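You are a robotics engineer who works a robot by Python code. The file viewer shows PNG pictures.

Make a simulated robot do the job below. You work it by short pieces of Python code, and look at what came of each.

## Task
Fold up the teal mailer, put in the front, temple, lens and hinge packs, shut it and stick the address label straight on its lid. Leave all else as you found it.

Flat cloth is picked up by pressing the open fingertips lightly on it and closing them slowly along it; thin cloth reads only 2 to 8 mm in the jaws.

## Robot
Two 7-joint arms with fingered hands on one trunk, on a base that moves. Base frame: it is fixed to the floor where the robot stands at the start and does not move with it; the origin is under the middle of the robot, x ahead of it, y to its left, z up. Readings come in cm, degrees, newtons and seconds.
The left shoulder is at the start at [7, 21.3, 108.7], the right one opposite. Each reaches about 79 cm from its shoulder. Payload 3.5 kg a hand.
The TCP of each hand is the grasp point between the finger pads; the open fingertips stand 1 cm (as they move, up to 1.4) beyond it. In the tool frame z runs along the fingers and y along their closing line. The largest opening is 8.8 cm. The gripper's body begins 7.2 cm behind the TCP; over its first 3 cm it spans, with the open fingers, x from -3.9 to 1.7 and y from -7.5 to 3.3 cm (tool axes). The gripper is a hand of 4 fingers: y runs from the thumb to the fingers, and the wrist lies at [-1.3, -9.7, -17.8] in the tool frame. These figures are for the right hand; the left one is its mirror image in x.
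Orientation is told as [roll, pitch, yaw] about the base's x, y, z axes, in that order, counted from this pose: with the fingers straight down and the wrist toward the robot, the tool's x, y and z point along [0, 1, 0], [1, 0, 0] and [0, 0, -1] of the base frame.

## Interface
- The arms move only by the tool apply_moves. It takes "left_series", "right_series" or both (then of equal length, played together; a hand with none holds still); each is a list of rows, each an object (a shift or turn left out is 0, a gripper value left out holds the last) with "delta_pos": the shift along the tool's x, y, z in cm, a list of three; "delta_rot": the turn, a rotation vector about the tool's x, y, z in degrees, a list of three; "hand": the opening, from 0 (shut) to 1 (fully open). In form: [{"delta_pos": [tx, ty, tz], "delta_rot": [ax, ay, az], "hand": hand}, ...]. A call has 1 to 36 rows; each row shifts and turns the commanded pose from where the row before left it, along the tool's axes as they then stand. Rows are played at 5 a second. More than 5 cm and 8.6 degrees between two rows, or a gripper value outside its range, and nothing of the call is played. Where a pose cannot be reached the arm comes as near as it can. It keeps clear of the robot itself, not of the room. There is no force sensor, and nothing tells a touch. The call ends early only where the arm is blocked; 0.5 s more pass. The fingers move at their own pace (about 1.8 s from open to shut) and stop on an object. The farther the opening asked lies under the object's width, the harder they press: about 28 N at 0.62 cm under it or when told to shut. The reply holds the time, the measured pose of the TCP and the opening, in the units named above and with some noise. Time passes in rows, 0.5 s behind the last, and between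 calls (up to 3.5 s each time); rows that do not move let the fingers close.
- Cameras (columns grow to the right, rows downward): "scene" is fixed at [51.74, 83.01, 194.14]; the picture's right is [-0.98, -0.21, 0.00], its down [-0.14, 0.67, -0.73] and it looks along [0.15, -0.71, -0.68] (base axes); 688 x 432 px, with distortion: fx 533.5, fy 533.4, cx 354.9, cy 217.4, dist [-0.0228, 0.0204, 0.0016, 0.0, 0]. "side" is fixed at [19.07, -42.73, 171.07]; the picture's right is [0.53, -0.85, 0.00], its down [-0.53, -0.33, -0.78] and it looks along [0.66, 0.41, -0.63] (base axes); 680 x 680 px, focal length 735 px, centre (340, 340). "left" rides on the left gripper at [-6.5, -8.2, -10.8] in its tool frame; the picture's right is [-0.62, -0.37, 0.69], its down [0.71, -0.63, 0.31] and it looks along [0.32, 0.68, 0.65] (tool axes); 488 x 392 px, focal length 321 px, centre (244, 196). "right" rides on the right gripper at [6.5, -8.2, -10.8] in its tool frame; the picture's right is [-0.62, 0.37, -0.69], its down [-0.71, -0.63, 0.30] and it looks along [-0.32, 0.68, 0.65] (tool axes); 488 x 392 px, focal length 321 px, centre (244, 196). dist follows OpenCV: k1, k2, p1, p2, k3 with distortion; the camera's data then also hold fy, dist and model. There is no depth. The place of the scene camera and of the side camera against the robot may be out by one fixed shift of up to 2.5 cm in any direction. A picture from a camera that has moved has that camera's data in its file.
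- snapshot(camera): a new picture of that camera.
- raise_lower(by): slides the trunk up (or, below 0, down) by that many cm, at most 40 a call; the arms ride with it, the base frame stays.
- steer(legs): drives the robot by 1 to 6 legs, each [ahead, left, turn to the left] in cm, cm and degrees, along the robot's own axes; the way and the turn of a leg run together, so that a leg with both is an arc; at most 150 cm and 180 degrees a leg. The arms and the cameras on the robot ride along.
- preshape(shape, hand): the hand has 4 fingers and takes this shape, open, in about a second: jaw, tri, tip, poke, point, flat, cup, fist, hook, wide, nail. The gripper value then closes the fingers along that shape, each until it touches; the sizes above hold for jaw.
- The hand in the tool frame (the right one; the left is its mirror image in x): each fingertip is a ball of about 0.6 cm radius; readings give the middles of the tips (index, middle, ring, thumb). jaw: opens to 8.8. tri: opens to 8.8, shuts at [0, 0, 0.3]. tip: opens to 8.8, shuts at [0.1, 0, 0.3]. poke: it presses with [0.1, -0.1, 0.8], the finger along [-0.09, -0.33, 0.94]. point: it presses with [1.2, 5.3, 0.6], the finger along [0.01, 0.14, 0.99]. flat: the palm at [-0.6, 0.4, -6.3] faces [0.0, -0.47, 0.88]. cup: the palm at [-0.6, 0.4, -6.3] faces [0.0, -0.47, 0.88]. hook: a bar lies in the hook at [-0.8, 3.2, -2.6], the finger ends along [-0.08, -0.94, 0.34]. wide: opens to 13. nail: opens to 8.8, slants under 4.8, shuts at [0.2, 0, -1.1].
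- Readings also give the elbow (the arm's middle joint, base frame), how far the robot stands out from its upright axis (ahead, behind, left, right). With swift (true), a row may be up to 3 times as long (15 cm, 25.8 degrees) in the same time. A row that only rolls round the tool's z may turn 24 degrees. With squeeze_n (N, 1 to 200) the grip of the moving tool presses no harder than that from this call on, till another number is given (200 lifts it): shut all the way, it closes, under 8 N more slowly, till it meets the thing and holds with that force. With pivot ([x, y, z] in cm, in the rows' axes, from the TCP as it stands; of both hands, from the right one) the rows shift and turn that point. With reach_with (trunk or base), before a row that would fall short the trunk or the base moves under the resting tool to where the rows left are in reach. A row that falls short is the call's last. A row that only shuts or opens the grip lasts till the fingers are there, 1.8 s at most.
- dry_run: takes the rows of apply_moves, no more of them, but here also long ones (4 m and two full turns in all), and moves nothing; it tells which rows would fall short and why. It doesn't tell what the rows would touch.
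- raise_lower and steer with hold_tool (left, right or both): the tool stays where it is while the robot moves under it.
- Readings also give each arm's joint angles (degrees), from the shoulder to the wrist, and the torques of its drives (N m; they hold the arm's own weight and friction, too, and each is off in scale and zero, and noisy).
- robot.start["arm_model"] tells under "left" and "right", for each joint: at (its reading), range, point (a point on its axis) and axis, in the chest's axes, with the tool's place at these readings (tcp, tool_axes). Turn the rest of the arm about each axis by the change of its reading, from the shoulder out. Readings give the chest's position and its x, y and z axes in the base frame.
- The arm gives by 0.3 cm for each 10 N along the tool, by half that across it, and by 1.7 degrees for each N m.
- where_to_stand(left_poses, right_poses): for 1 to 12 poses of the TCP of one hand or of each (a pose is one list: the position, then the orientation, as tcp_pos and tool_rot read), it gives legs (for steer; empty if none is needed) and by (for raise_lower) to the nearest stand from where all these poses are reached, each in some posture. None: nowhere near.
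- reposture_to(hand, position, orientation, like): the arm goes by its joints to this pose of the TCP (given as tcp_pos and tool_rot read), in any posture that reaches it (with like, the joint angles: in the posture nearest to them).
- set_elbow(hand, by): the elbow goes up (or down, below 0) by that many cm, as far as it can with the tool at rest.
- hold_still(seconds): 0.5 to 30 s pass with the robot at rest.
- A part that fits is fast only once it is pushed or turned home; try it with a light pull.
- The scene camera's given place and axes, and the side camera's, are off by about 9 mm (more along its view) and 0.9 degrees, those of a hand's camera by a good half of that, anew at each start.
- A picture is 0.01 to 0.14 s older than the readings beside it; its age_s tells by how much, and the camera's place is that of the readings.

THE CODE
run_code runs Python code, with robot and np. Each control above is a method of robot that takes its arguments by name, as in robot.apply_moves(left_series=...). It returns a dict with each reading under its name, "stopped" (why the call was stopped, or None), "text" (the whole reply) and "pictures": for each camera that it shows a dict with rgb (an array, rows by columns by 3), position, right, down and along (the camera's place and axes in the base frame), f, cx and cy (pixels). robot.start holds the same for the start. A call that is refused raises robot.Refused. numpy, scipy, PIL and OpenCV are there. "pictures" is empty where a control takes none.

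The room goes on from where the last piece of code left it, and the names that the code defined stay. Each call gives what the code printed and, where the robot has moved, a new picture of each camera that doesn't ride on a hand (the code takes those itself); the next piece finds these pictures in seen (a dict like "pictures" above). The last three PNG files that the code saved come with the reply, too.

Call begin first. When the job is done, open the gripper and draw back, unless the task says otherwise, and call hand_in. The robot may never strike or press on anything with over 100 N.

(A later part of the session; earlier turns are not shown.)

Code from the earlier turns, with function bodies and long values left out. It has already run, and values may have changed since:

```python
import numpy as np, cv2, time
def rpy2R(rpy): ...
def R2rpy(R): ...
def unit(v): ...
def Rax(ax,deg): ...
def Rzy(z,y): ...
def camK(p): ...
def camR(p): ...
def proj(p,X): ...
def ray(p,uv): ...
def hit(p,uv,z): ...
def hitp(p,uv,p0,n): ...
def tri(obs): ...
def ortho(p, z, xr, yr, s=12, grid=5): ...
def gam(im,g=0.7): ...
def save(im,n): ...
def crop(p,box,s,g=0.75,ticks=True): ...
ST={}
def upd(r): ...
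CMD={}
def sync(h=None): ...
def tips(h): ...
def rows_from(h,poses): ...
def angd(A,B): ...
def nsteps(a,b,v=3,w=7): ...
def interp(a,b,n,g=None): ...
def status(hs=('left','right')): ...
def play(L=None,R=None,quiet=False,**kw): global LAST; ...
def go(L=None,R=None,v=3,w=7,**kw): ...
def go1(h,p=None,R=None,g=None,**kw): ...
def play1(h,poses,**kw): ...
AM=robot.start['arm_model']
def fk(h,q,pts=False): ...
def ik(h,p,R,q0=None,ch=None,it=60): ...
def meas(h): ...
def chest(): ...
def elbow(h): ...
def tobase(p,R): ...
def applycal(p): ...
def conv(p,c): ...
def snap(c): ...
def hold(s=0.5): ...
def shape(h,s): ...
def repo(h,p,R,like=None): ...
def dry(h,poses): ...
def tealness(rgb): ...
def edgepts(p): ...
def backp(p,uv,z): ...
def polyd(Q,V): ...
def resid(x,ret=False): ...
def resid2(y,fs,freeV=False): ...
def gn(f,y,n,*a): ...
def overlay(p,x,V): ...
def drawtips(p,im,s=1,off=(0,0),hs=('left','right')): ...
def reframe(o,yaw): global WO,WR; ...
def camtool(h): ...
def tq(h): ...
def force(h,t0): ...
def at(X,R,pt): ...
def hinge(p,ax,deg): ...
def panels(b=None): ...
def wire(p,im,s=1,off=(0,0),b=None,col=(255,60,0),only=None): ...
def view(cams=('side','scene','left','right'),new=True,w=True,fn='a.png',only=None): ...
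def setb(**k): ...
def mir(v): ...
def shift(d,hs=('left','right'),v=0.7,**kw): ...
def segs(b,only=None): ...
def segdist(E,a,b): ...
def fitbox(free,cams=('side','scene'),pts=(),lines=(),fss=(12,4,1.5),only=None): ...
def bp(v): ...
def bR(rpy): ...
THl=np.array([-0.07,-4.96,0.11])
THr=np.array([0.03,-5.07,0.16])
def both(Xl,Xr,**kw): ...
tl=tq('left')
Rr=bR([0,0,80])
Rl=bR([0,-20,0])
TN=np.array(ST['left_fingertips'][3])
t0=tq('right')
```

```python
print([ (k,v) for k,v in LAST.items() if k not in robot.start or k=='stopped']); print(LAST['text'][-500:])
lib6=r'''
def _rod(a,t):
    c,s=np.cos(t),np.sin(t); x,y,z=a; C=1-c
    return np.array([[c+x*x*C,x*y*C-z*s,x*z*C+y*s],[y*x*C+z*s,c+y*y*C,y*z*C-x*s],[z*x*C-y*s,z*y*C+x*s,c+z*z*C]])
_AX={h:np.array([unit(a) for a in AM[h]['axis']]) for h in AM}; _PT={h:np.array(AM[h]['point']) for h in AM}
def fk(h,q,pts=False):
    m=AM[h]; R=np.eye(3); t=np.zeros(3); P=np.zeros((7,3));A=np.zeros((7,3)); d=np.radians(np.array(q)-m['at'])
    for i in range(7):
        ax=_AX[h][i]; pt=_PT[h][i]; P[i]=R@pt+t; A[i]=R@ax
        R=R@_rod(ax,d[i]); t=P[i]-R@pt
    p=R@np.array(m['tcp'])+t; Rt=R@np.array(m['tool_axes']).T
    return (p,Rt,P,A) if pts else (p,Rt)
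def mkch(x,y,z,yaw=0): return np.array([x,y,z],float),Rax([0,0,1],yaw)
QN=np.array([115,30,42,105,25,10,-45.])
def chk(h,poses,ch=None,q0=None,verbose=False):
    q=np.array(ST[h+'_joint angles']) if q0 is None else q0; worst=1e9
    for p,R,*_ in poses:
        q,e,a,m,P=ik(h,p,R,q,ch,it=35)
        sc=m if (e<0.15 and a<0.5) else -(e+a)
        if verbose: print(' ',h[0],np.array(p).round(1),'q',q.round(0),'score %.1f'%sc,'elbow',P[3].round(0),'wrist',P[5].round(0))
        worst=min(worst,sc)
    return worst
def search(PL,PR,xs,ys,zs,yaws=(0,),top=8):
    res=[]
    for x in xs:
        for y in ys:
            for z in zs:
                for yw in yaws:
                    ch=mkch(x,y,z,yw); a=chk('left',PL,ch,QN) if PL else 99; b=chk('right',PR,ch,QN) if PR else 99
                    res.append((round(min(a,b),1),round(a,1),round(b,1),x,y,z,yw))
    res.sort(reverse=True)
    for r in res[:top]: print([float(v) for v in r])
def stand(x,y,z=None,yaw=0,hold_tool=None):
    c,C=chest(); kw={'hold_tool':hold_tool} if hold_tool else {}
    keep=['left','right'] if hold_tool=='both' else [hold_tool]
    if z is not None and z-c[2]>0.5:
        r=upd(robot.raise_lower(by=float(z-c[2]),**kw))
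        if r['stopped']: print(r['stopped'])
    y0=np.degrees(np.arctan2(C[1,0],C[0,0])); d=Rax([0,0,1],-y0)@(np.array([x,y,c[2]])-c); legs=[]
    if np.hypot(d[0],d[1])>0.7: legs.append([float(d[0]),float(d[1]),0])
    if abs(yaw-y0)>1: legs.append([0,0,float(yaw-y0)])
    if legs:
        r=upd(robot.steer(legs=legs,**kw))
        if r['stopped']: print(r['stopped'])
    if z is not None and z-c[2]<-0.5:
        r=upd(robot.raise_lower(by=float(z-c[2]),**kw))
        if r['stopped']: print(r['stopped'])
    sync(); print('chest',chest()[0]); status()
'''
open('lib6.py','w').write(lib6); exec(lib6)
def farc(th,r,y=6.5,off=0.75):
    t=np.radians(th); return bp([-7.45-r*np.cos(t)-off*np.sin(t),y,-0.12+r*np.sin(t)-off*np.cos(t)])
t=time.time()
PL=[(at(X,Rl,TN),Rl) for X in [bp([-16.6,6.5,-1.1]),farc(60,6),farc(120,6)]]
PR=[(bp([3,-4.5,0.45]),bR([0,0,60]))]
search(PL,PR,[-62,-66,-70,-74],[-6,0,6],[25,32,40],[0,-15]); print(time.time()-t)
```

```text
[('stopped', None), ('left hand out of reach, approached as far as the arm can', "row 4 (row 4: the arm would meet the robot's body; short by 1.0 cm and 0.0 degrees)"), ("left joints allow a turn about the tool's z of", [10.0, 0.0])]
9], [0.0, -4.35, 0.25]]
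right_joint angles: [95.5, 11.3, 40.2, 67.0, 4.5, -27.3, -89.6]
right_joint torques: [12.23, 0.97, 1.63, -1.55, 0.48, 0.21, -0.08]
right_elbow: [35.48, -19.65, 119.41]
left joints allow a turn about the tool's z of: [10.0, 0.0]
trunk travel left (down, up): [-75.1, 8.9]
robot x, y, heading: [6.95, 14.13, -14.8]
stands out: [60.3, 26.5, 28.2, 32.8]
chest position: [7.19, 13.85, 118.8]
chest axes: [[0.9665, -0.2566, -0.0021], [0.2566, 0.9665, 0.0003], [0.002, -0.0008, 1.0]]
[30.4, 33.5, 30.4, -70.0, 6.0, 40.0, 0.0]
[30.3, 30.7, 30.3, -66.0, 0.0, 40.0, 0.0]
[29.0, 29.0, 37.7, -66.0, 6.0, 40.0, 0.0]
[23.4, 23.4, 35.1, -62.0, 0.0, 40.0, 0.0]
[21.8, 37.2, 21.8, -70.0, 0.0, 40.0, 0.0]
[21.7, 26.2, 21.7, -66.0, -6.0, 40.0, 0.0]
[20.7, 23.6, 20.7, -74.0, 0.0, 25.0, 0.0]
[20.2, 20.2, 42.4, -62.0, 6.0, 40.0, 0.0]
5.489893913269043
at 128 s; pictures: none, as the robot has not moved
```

```python
def play(L=None,R=None,quiet=False,**kw):
    n=max(len(L or []),len(R or []))
    if L and len(L)<n: L=L+[(L[-1][0],L[-1][1],None)]*(n-len(L))
    if R and len(R)<n: R=R+[(R[-1][0],R[-1][1],None)]*(n-len(R))
    for i in range(0,n,36):
        a={}
        if L: a['left_series']=rows_from('left',L[i:i+36])
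        if R: a['right_series']=rows_from('right',R[i:i+36])
        r=upd(robot.apply_moves(**a,**kw))
        global LAST; LAST=r
        if L: CMD['left']=(np.array(L[i:i+36][-1][0],float),L[i:i+36][-1][1])
        if R: CMD['right']=(np.array(R[i:i+36][-1][0],float),R[i:i+36][-1][1])
        ex={k:v for k,v in r.items() if k not in robot.start and 'allow a turn' not in k}
        if ex: print('NOTE',ex)
        if r['stopped'] or any('out of reach' in k for k in ex):
            print('STOPPED',r['stopped']); status(); sync(); raise RuntimeError('stopped')
    if not quiet: status([h for h,s in(('left',L),('right',R)) if s])
    return r
sync('left')
go(L=(CMD['left'][0]+[0,0,3],None),R=(bp([1,-4.5,7]),bR([0,0,60])))
stand(-69,5,40)
X=at(bp([-16.6,6.5,6]),Rl,TN); q=ik('left',X,Rl,QN)[0]; print(q)
repo('left',X,Rl,like=q)
```

```text
L pos [-22.9   10.68   5.92] rpy [ -0.  -13.9  -0.4] err [-0.16 -0.    0.13] 0.0deg w 4.38 q [111. -22.  31. 139.  83.  53.  82.]
R pos [-8.12 -2.69  7.04] rpy [-0.3 -0.2 59.7] err [-0.03 -0.21  0.21] 0.4deg w 7.97 q [108.  19.  44.  91.  13.  -6. -72.]
chest [-69.11   5.12  40.05]
L pos [-30.32  15.72   9.22] rpy [  0.  -13.8  -0.7] err [0. 0. 0.] 0.0deg w 4.38 q [110. -22.  31. 138.  84.  53.  82.]
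R pos [-15.54   2.3   10.35] rpy [-0.2 -0.2 59.4] err [0. 0. 0.] 0.0deg w 7.97 q [107.  20.  46.  91.  15.  -6. -73.]
[ 99.68 -12.89  39.59 110.44  75.84  54.9   47.68]
L pos [-22.64   8.55   5.67] rpy [ -0.  -20.   -0.4] err [-0.03 -0.05 -0.04] 0.0deg w 4.38 q [100. -14.  39. 111.  76.  55.  50.]
at 133 s; pictures: scene, side
```

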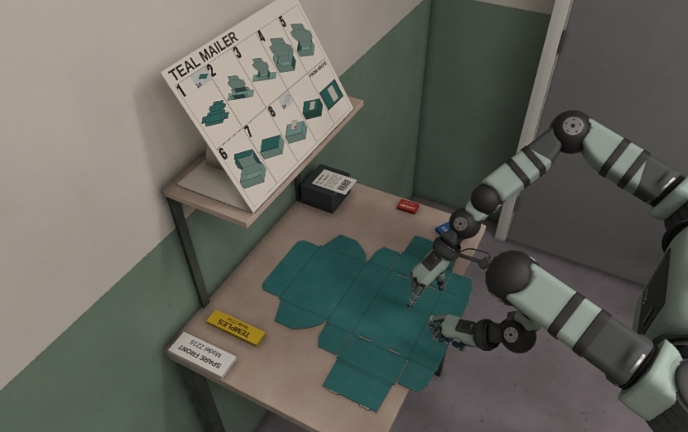

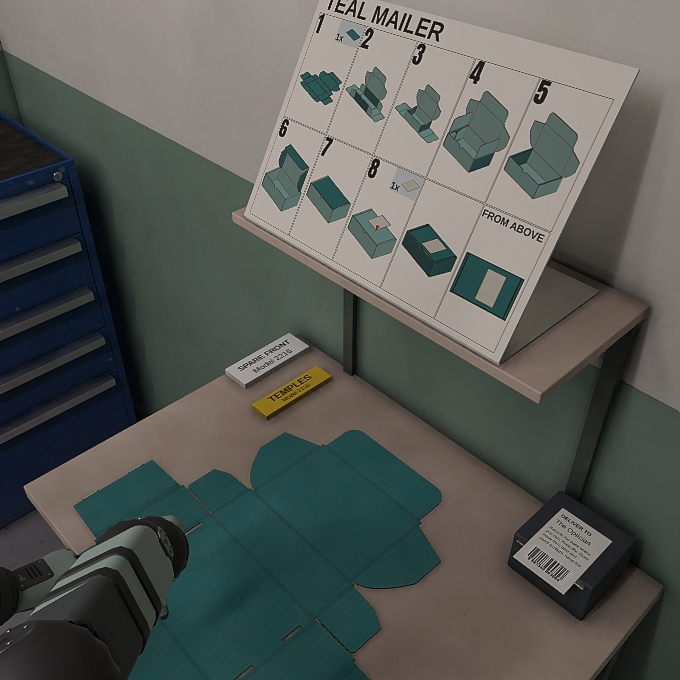

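```python
def bestq(h,p,R,ch=None,n=8,show=False):
    rng=np.random.default_rng(0); res=[]; rg=np.array(AM[h]['range'])
    for k in range(n):
        q0=QN+(rng.normal(size=7)*[35,25,45,15,30,30,50] if k else 0); q0=np.clip(q0,rg[:,0]+5,rg[:,1]-5)
        q,e,a,m,P=ik(h,p,R,q0,ch,it=70)
        if e<0.15 and a<0.5: res.append((m,q,P))
    res.sort(key=lambda r:-r[0])
    if show:
        for m,q,P in res: print(round(m),q.round(0),'elbow',P[3].round(0))
    return res[0][1] if res else None
q=bestq('left',X,Rl,show=True)
chk('left',PL,None,QN,True)
```

```text
29 [ 61.  28.  86. 115.  36.  86. -50.] elbow [-38.  37.  27.]
8 [100. -13.  39. 111.  76.  55.  48.] elbow [-34.  18.  43.]
8 [100. -13.  39. 111.  76.  55.  48.] elbow [-34.  18.  43.]
8 [100. -13.  39. 111.  76.  55.  48.] elbow [-34.  18.  43.]
8 [100. -13.  39. 111.  76.  55.  48.] elbow [-34.  18.  43.]
8 [100. -13.  39. 111.  76.  55.  48.] elbow [-34.  18.  43.]
8 [100. -13.  39. 111.  76.  55.  48.] elbow [-34.  18.  43.]
8 [100. -13.  39. 111.  76.  55.  48.] elbow [-34.  18.  43.]
  l [-22.6   8.6  -1.4] q [ 74.  13.  58. 102.  44.  79. -15.] score 36.0 elbow [-34.  31.  31.] wrist [-38.  10.  12.]
  l [-17.1   8.6   4.4] q [ 80.  17.  68. 101.  48.  70. -21.] score 35.9 elbow [-34.  33.  34.] wrist [-32.  10.  18.]
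  l [-11.1   8.5   5.2] q [ 86.  14.  61.  90.  37.  58. -27.] score 36.6 elbow [-33.  31.  36.] wrist [-26.  10.  19.]
at 133 s; pictures: none, as the robot has not moved
```

```python
repo('left',X,Rl,like=[72,18,68,108,44,79,-25])
Rr=bR([0,0,60])
go1('right',bp([2.5,-4.5,1.4]),Rr,quiet=True); t0=tq('right')
go1('right',bp([2.5,-4.5,0.5]),v=0.4); print(force('right',t0),tips('right')[:,2])
go1('left',at(bp([-16.6,6.5,-1.1]),Rl,TN),Rl,v=1.5); tl=tq('left'); print(tips('left'))
go1('left',at(farc(0,6.2,off=1.0),Rl,TN),Rl,v=0.7); print(tips('left'),force('left',tl))
view()
```

```text
L pos [-22.59   8.66   5.68] rpy [ -0.1 -19.9  -0.4] err [ 0.01  0.07 -0.03] 0.2deg w 4.38 q [ 60.  27.  88. 114.  46.  87. -43.]
R pos [-6.63 -2.52  0.71] rpy [-0.2 -0.2 59.5] err [-0.04 -0.03  0.38] 0.3deg w 7.97 q [ 85.  10.  41.  47.   4. -27. -80.]
[-2.43 -0.48  9.17] [0.46 4.58 5.43 0.5 ]
L pos [-22.68   8.56  -1.27] rpy [ -0.1 -20.2  -0.4] err [-0.07 -0.04  0.12] 0.2deg w 4.39 q [ 73.  16.  58. 103.  33.  80. -26.]
[[-20.48   8.43   0.77]
 [-24.31   9.26   2.34]
 [-24.85  10.71   2.97]
 [-25.69   8.59  -1.16]]
L pos [-19.64   8.44  -1.17] rpy [ -0.2 -20.2  -0.4] err [ 0.02 -0.14  0.24] 0.3deg w 4.4 q [ 76.  14.  56.  98.  31.  74. -26.]
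[[-17.47   8.37   0.86]
 [-21.27   9.14   2.43]
 [-21.8   10.6    3.07]
 [-22.65   8.47  -1.06]] [-3.98  1.52  1.8 ]
at 141 s; pictures: scene, side, a.png
```

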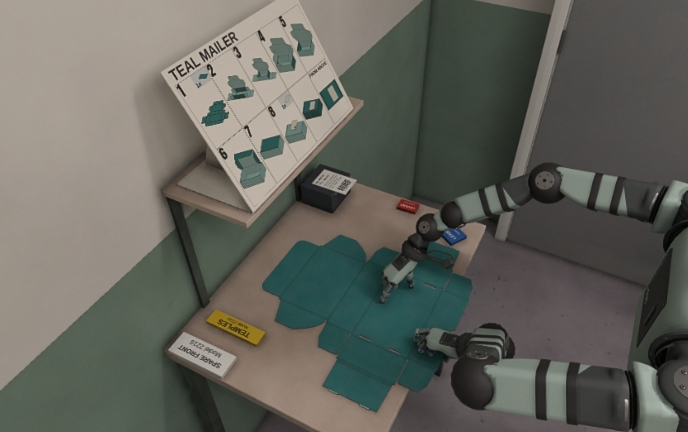

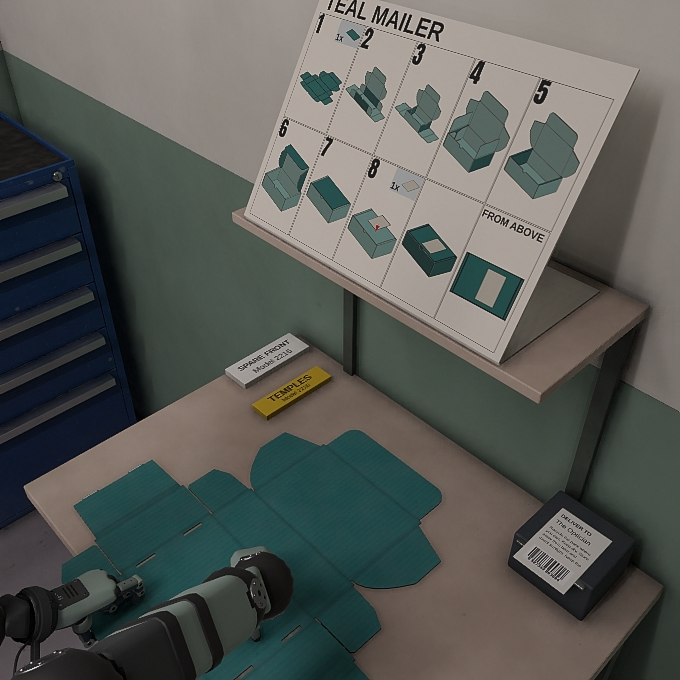

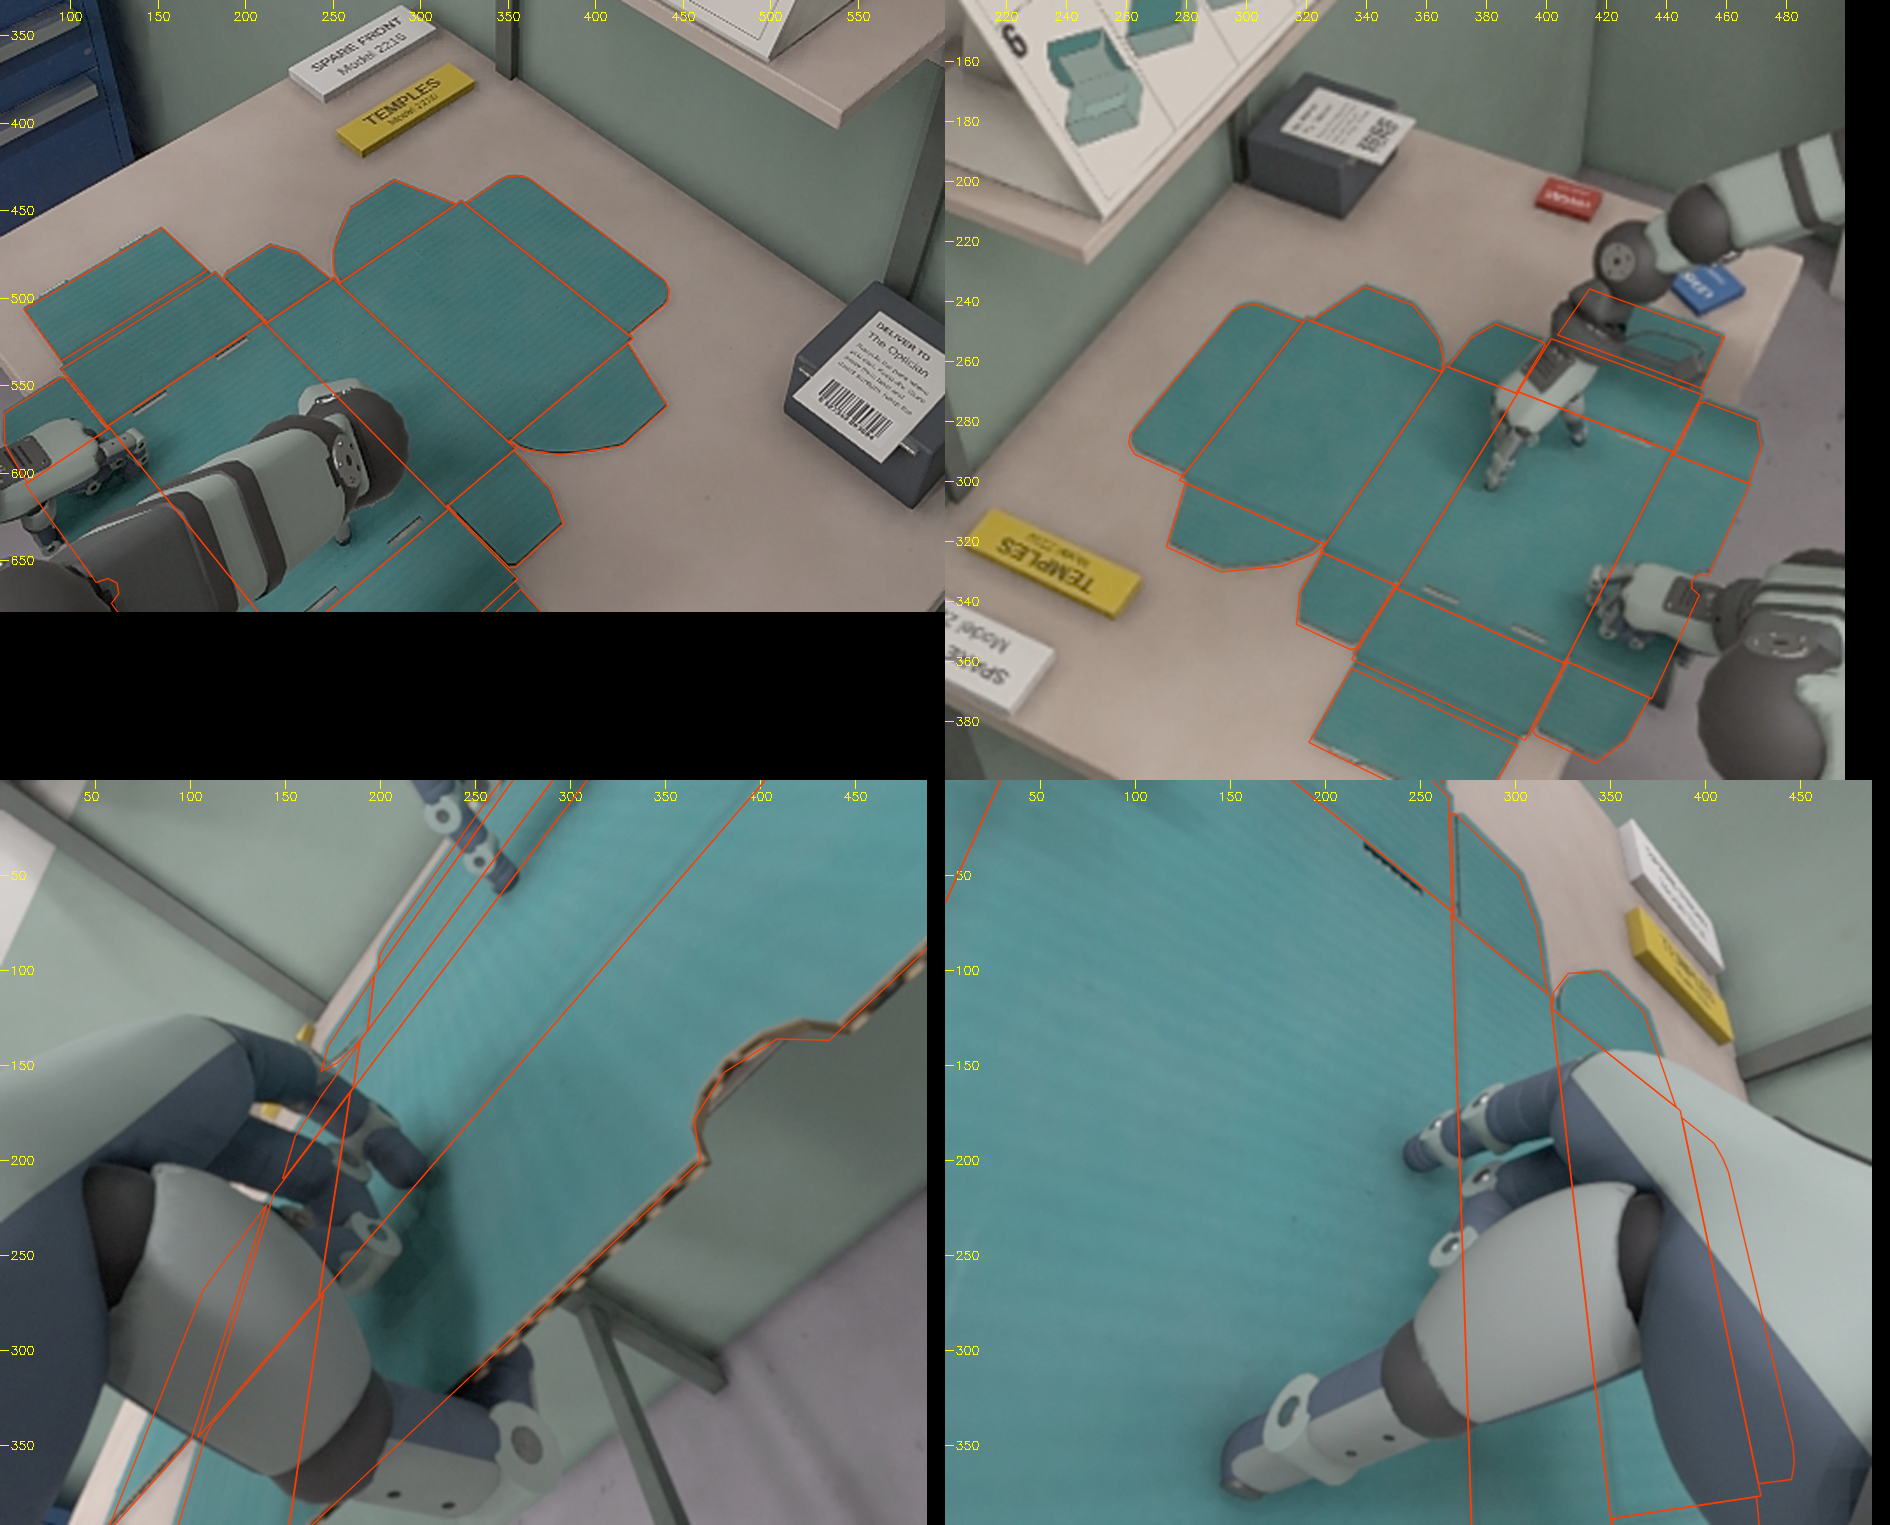

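```python
play1('left',[(at(farc(th,6.2-0.4*th/90),Rl,TN),Rl) for th in np.arange(0,91,5)]); print(force('left',tl),ST['left_fingertips'][3])
setb(F=90); view(fn='b.png')
play1('left',[(at(farc(th,6.0),Rl,TN),Rl) for th in np.arange(85,49,-5)]); hold(1)
setb(F=60); view()
```

```text
L pos [-14.36   8.65   5.27] rpy [  0.1 -20.   -0.7] err [-0.15  0.11 -0.12] 0.3deg w 4.42 q [ 79.  19.  70.  98.  41.  67. -33.]
[-6.12  3.39 -6.18] [-0.13, -2.77, -1.21]
L pos [-18.01   8.67   3.63] rpy [ -0.1 -20.1  -0.4] err [-0.12  0.1  -0.08] 0.2deg w 4.42 q [ 76.  20.  70. 103.  43.  74. -29.]
at 152 s; pictures: scene, side, b.png, a.png
```

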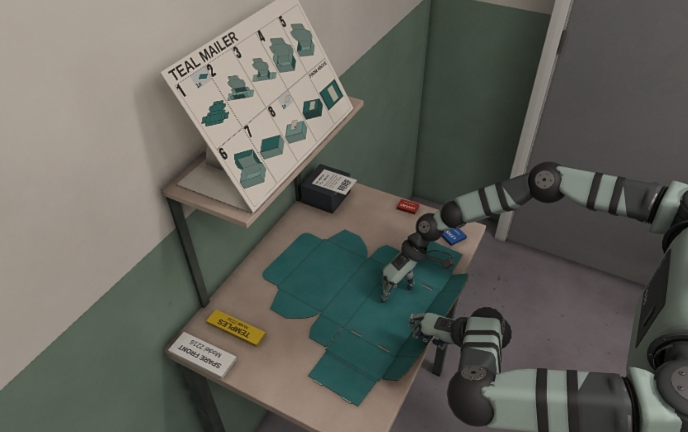

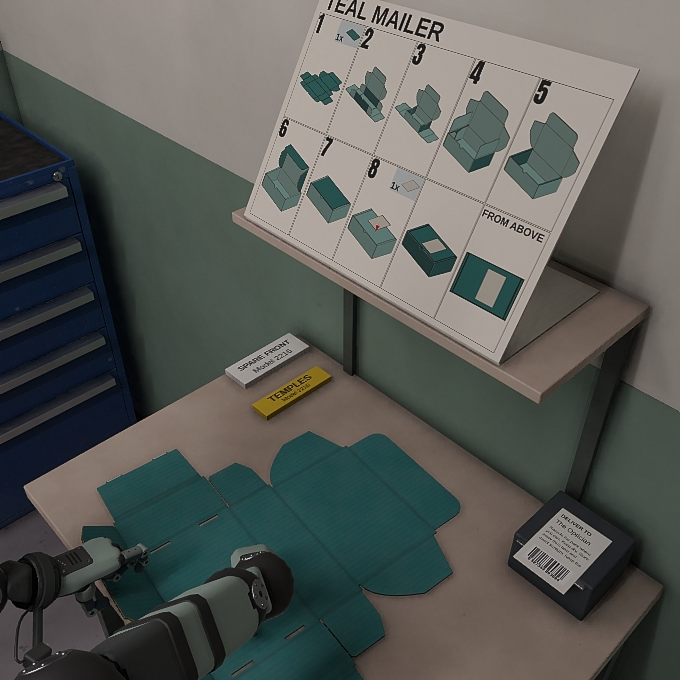

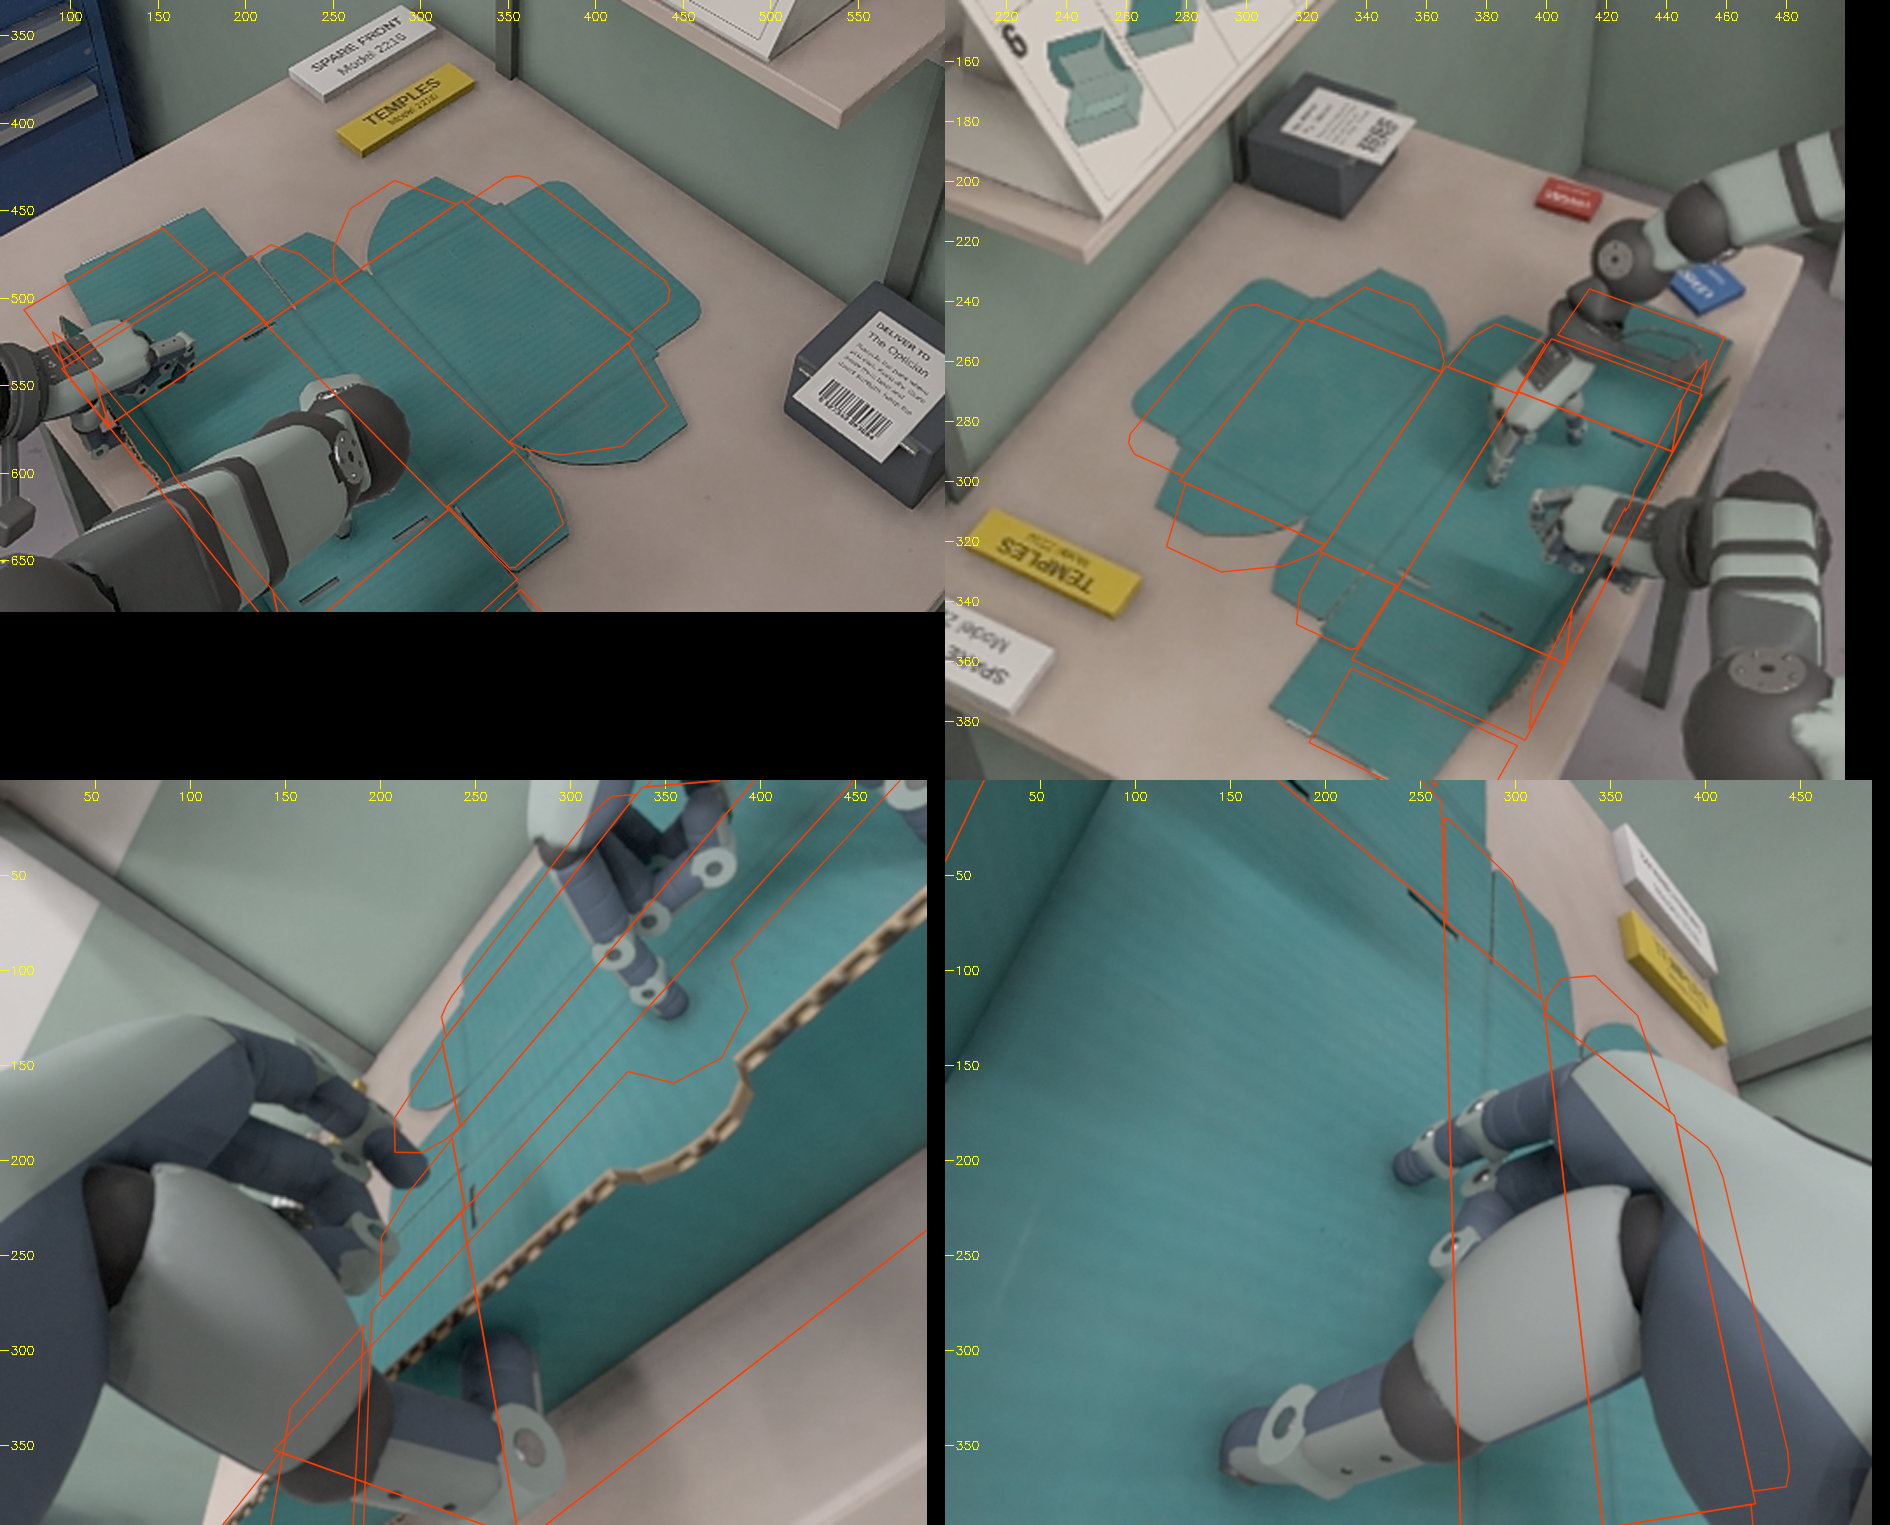

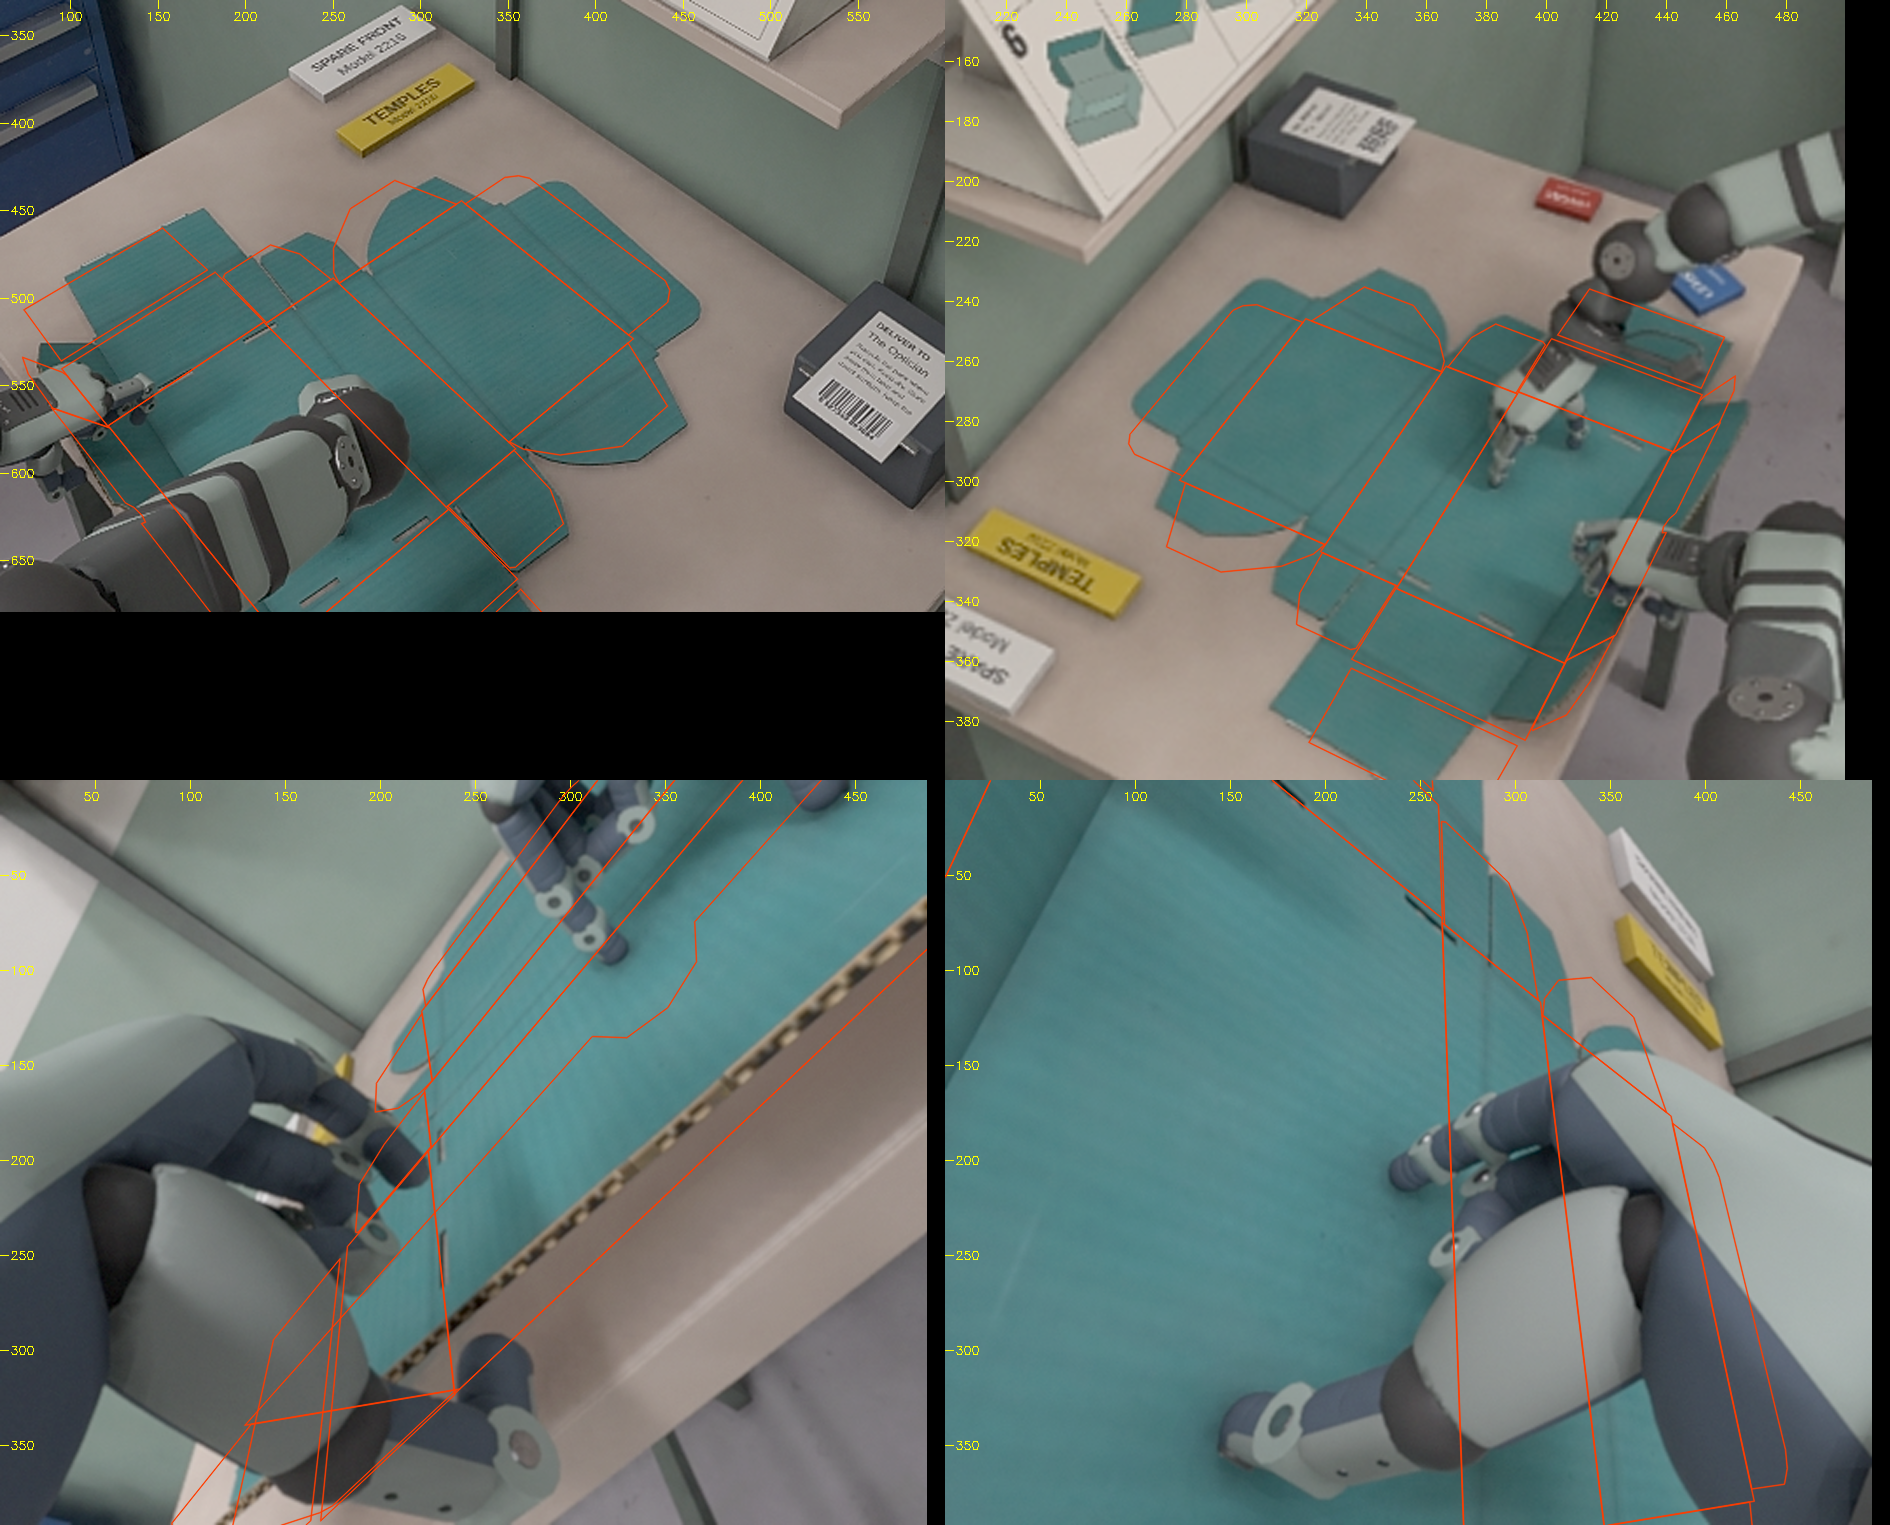

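```python
setb(x=-8,y=1.5,yaw=-6,F=45)
fitbox(['x','y','yaw'],('side','scene'),only=['base','B','LID','TK','BL','BR','WL','WR','SL','SR','IL','IR'])
fitbox(['F'],(),lines=[('left',(300,229),'F',2,3),('left',(450,95),'F',2,3)])
view(new=False)
```

```text
{'x': -7.48, 'y': 2.12, 'yaw': -5.97} rms 0.65
{'F': 37.41} rms 0.32
at 152 s; pictures: a.png
```

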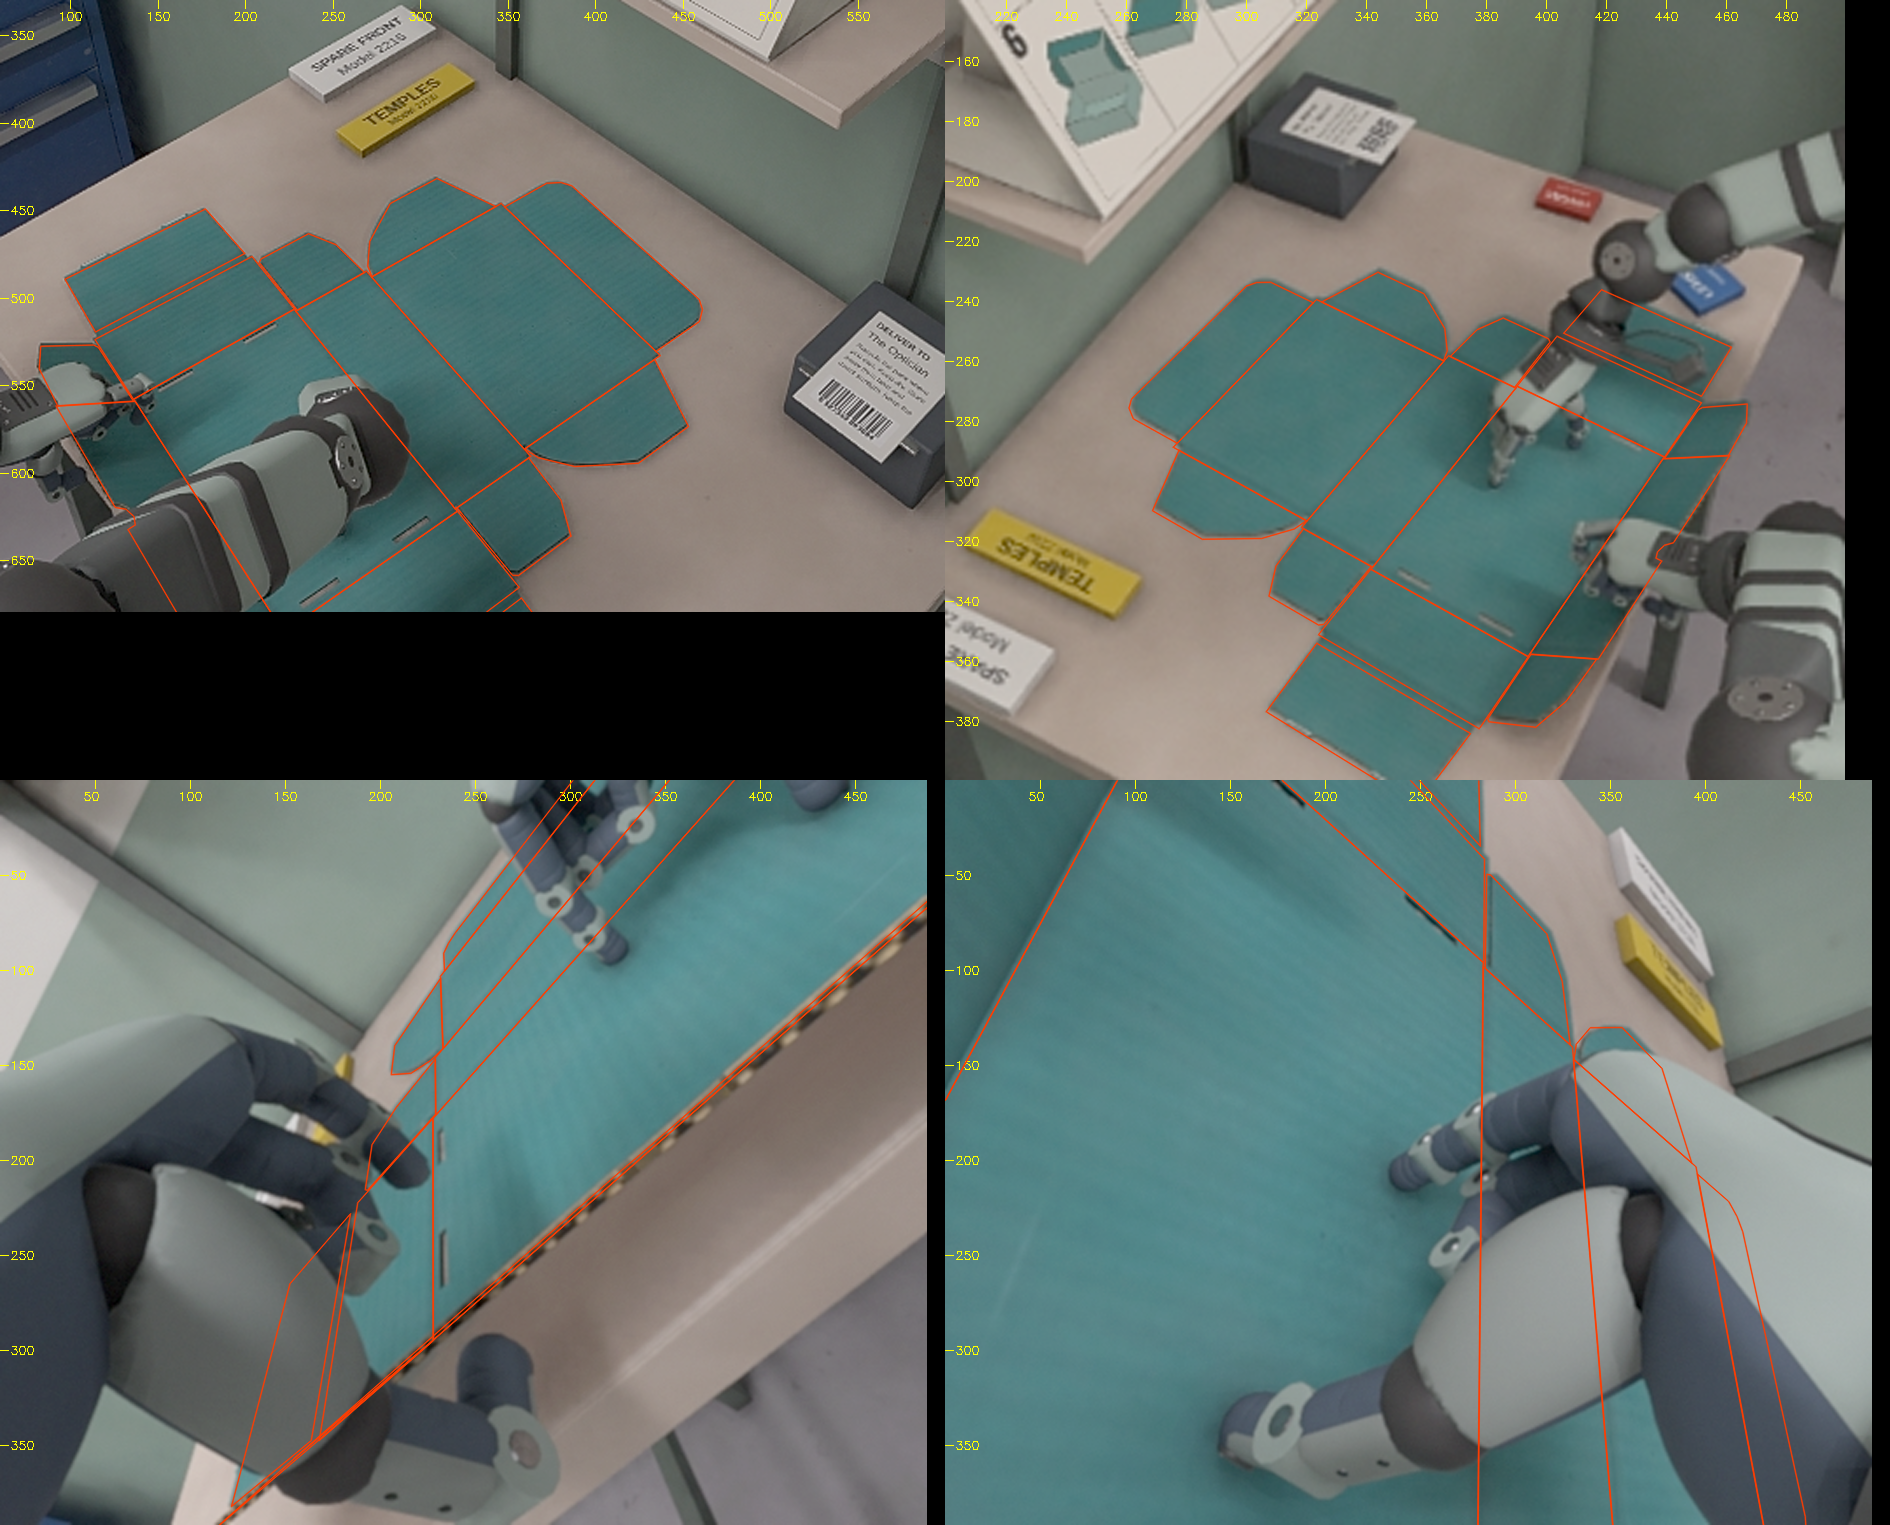

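```python
def ik(h,p,R,q0=None,ch=None,it=60):
    c,C=ch or chest(); pc=C.T@(np.array(p)-c); Rc=C.T@R
    rg=np.array(AM[h]['range']); q=np.array(ST[h+'_joint angles'] if q0 is None else q0,float)
    for k in range(it):
        pp,RR,P,A=fk(h,q,True)
        D=Rc@RR.T; w=np.array([D[2,1]-D[1,2],D[0,2]-D[2,0],D[1,0]-D[0,1]])/2; s=np.linalg.norm(w); an=np.arctan2(s,(np.trace(D)-1)/2)
        e=np.r_[pc-pp,20*w*an/(s+1e-12)]
        J=np.vstack([np.cross(A,pp-P).T,20*A.T])
        Ji=J.T@np.linalg.inv(J@J.T+1.0*np.eye(6))
        g=0.6*(np.exp(-(q-rg[:,0])/18)-np.exp(-(rg[:,1]-q)/18))*(k<it-6)
        dq=Ji@e+(np.eye(7)-Ji@J)@g
        dq*=min(1,0.3/(np.abs(dq).max()+1e-9))
        q=np.clip(q+np.degrees(dq),rg[:,0]+1,rg[:,1]-1)
    pp,RR,P,A=fk(h,q,True)
    return q,np.linalg.norm(pp-pc),angd(RR,Rc),np.minimum(q-rg[:,0],rg[:,1]-q).min(),P@C.T+c
QN=np.array([90,30,55,95,25,30,-45.])
FT=np.array([-3.4,4.73,-3.93]); PKr=np.array([0.22,0.19,0.24])
def barc(th,r,y=8,off=0.85):
    t=np.radians(th); return bp([7.45+r*np.cos(t)+off*np.sin(t),y,-0.12+r*np.sin(t)-off*np.cos(t)])
Rb=bR([0,-26,-88])
PL=[(at(X,Rb,FT),Rb) for X in [bp([14,24,3]),bp([14,8,3]),barc(90,6.3),barc(130,6.3)]]
Ra=bR([0,0,50]); Rh=bR([0,-20,10])
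PR=[(at(bp([-11.3,0,0.5]),Ra,PKr),Ra),(at(bp([-1,2,0.5]),Rh,PKr),Rh)]
t=time.time(); search(PL,PR,[-48,-54,-60],[0,8,16],[28,38],[0,-15,-30]); print(time.time()-t)
```

```text
[26.9, 39.4, 26.9, -54.0, 16.0, 28.0, -30.0]
[24.7, 28.5, 24.7, -48.0, 8.0, 38.0, -30.0]
[23.8, 44.4, 23.8, -48.0, 16.0, 38.0, -30.0]
[13.2, 34.6, 13.2, -48.0, 16.0, 28.0, -30.0]
[12.5, 12.5, 13.1, -48.0, 16.0, 38.0, -15.0]
[10.4, 10.4, 22.6, -54.0, 8.0, 28.0, -30.0]
[10.3, 35.4, 10.3, -48.0, 8.0, 28.0, -30.0]
[1.2, 46.8, 1.2, -48.0, 16.0, 28.0, -15.0]
4.415597200393677
at 152 s; pictures: none, as the robot has not moved
```

```python
go(L=(CMD['left'][0]+[-1,0,6],None),R=(CMD['right'][0]+[0,0,8],None),quiet=True)
go(L=([-22,14,17],rpy2R([0,-10,-35])),R=([-20,-6,17],rpy2R([0,0,55])))
stand(-55,16,31,-28)
shape('left','flat'); shape('right','poke'); hold(0.5); print(ST['left_fingertips'],ST['right_fingertips'])
print(chk('left',PL,None,None,True),chk('right',PR,None,None,True))
```

```text
L pos [-22.15  13.79  16.89] rpy [ -0.1 -10.1 -35.1] err [-0.15 -0.21 -0.11] 0.2deg w 4.42 q [ 73.  50. 108. 125.  58.  33. -65.]
R pos [-20.17  -6.21  17.25] rpy [-0.2 -0.1 55.4] err [-0.17 -0.21  0.25] 0.5deg w 7.95 q [124.  37.  40. 111.  19.  -6. -72.]
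chest [-54.85  15.78  30.8 ]
L pos [-9.11  1.54  7.94] rpy [  0.2 -10.1 -62.7] err [0. 0. 0.] 0.0deg w 4.42 q [ 73.  50. 108. 125.  58.  32. -65.]
R pos [-16.74 -17.03   8.28] rpy [-0.2 -0.2 27.7] err [0. 0. 0.] 0.0deg w 7.95 q [125.  37.  40. 111.  19.  -6. -72.]
[[-1.08, 7.76, -1.71], [0.95, 8.87, -1.57], [2.72, 8.3, -2.02], [-3.53, 4.68, -3.93]] [[0.14, 0.11, 0.29], [-0.66, -0.31, -4.0], [-2.12, -0.56, -4.54], [0.59, -0.17, -3.4]]
  l [12.5 26.8 -2.8] q [  65.   44.   75.   15.   -1.  -86. -115.] score 12.8 elbow [-12.  38.  20.] wrist [15. 43.  9.]
  l [10.8 10.9 -2.8] q [  74.   43.   65.   45.   -8.  -57. -104.] score 42.7 elbow [-11.  37.  23.] wrist [13. 27.  9.]
  l [ 5.2 11.5  0.4] q [  89.   55.   53.   75.   -8.  -42. -104.] score 68.0 elbow [-12.  43.  29.] wrist [ 8. 28. 12.]
  l [ 0.9 11.9 -0.5] q [  92.   60.   48.   87.   -9.  -35. -107.] score 56.8 elbow [-13.  45.  29.] wrist [ 3. 28. 11.]
  r [-18.7   3.    0.6] q [100.  18.  62. 115.  28.  15. -73.] score 29.1 elbow [-37. -26.  34.] wrist [-25.  -5.  18.]
  r [-8.5  4.   0.5] q [ 77.  13.  76. 106.  24.  59. -66.] score 36.3 elbow [-36. -23.  23.] wrist [-24.   2.  14.]
12.817703595981762 29.092072046775513
at 165 s; pictures: scene, side
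```

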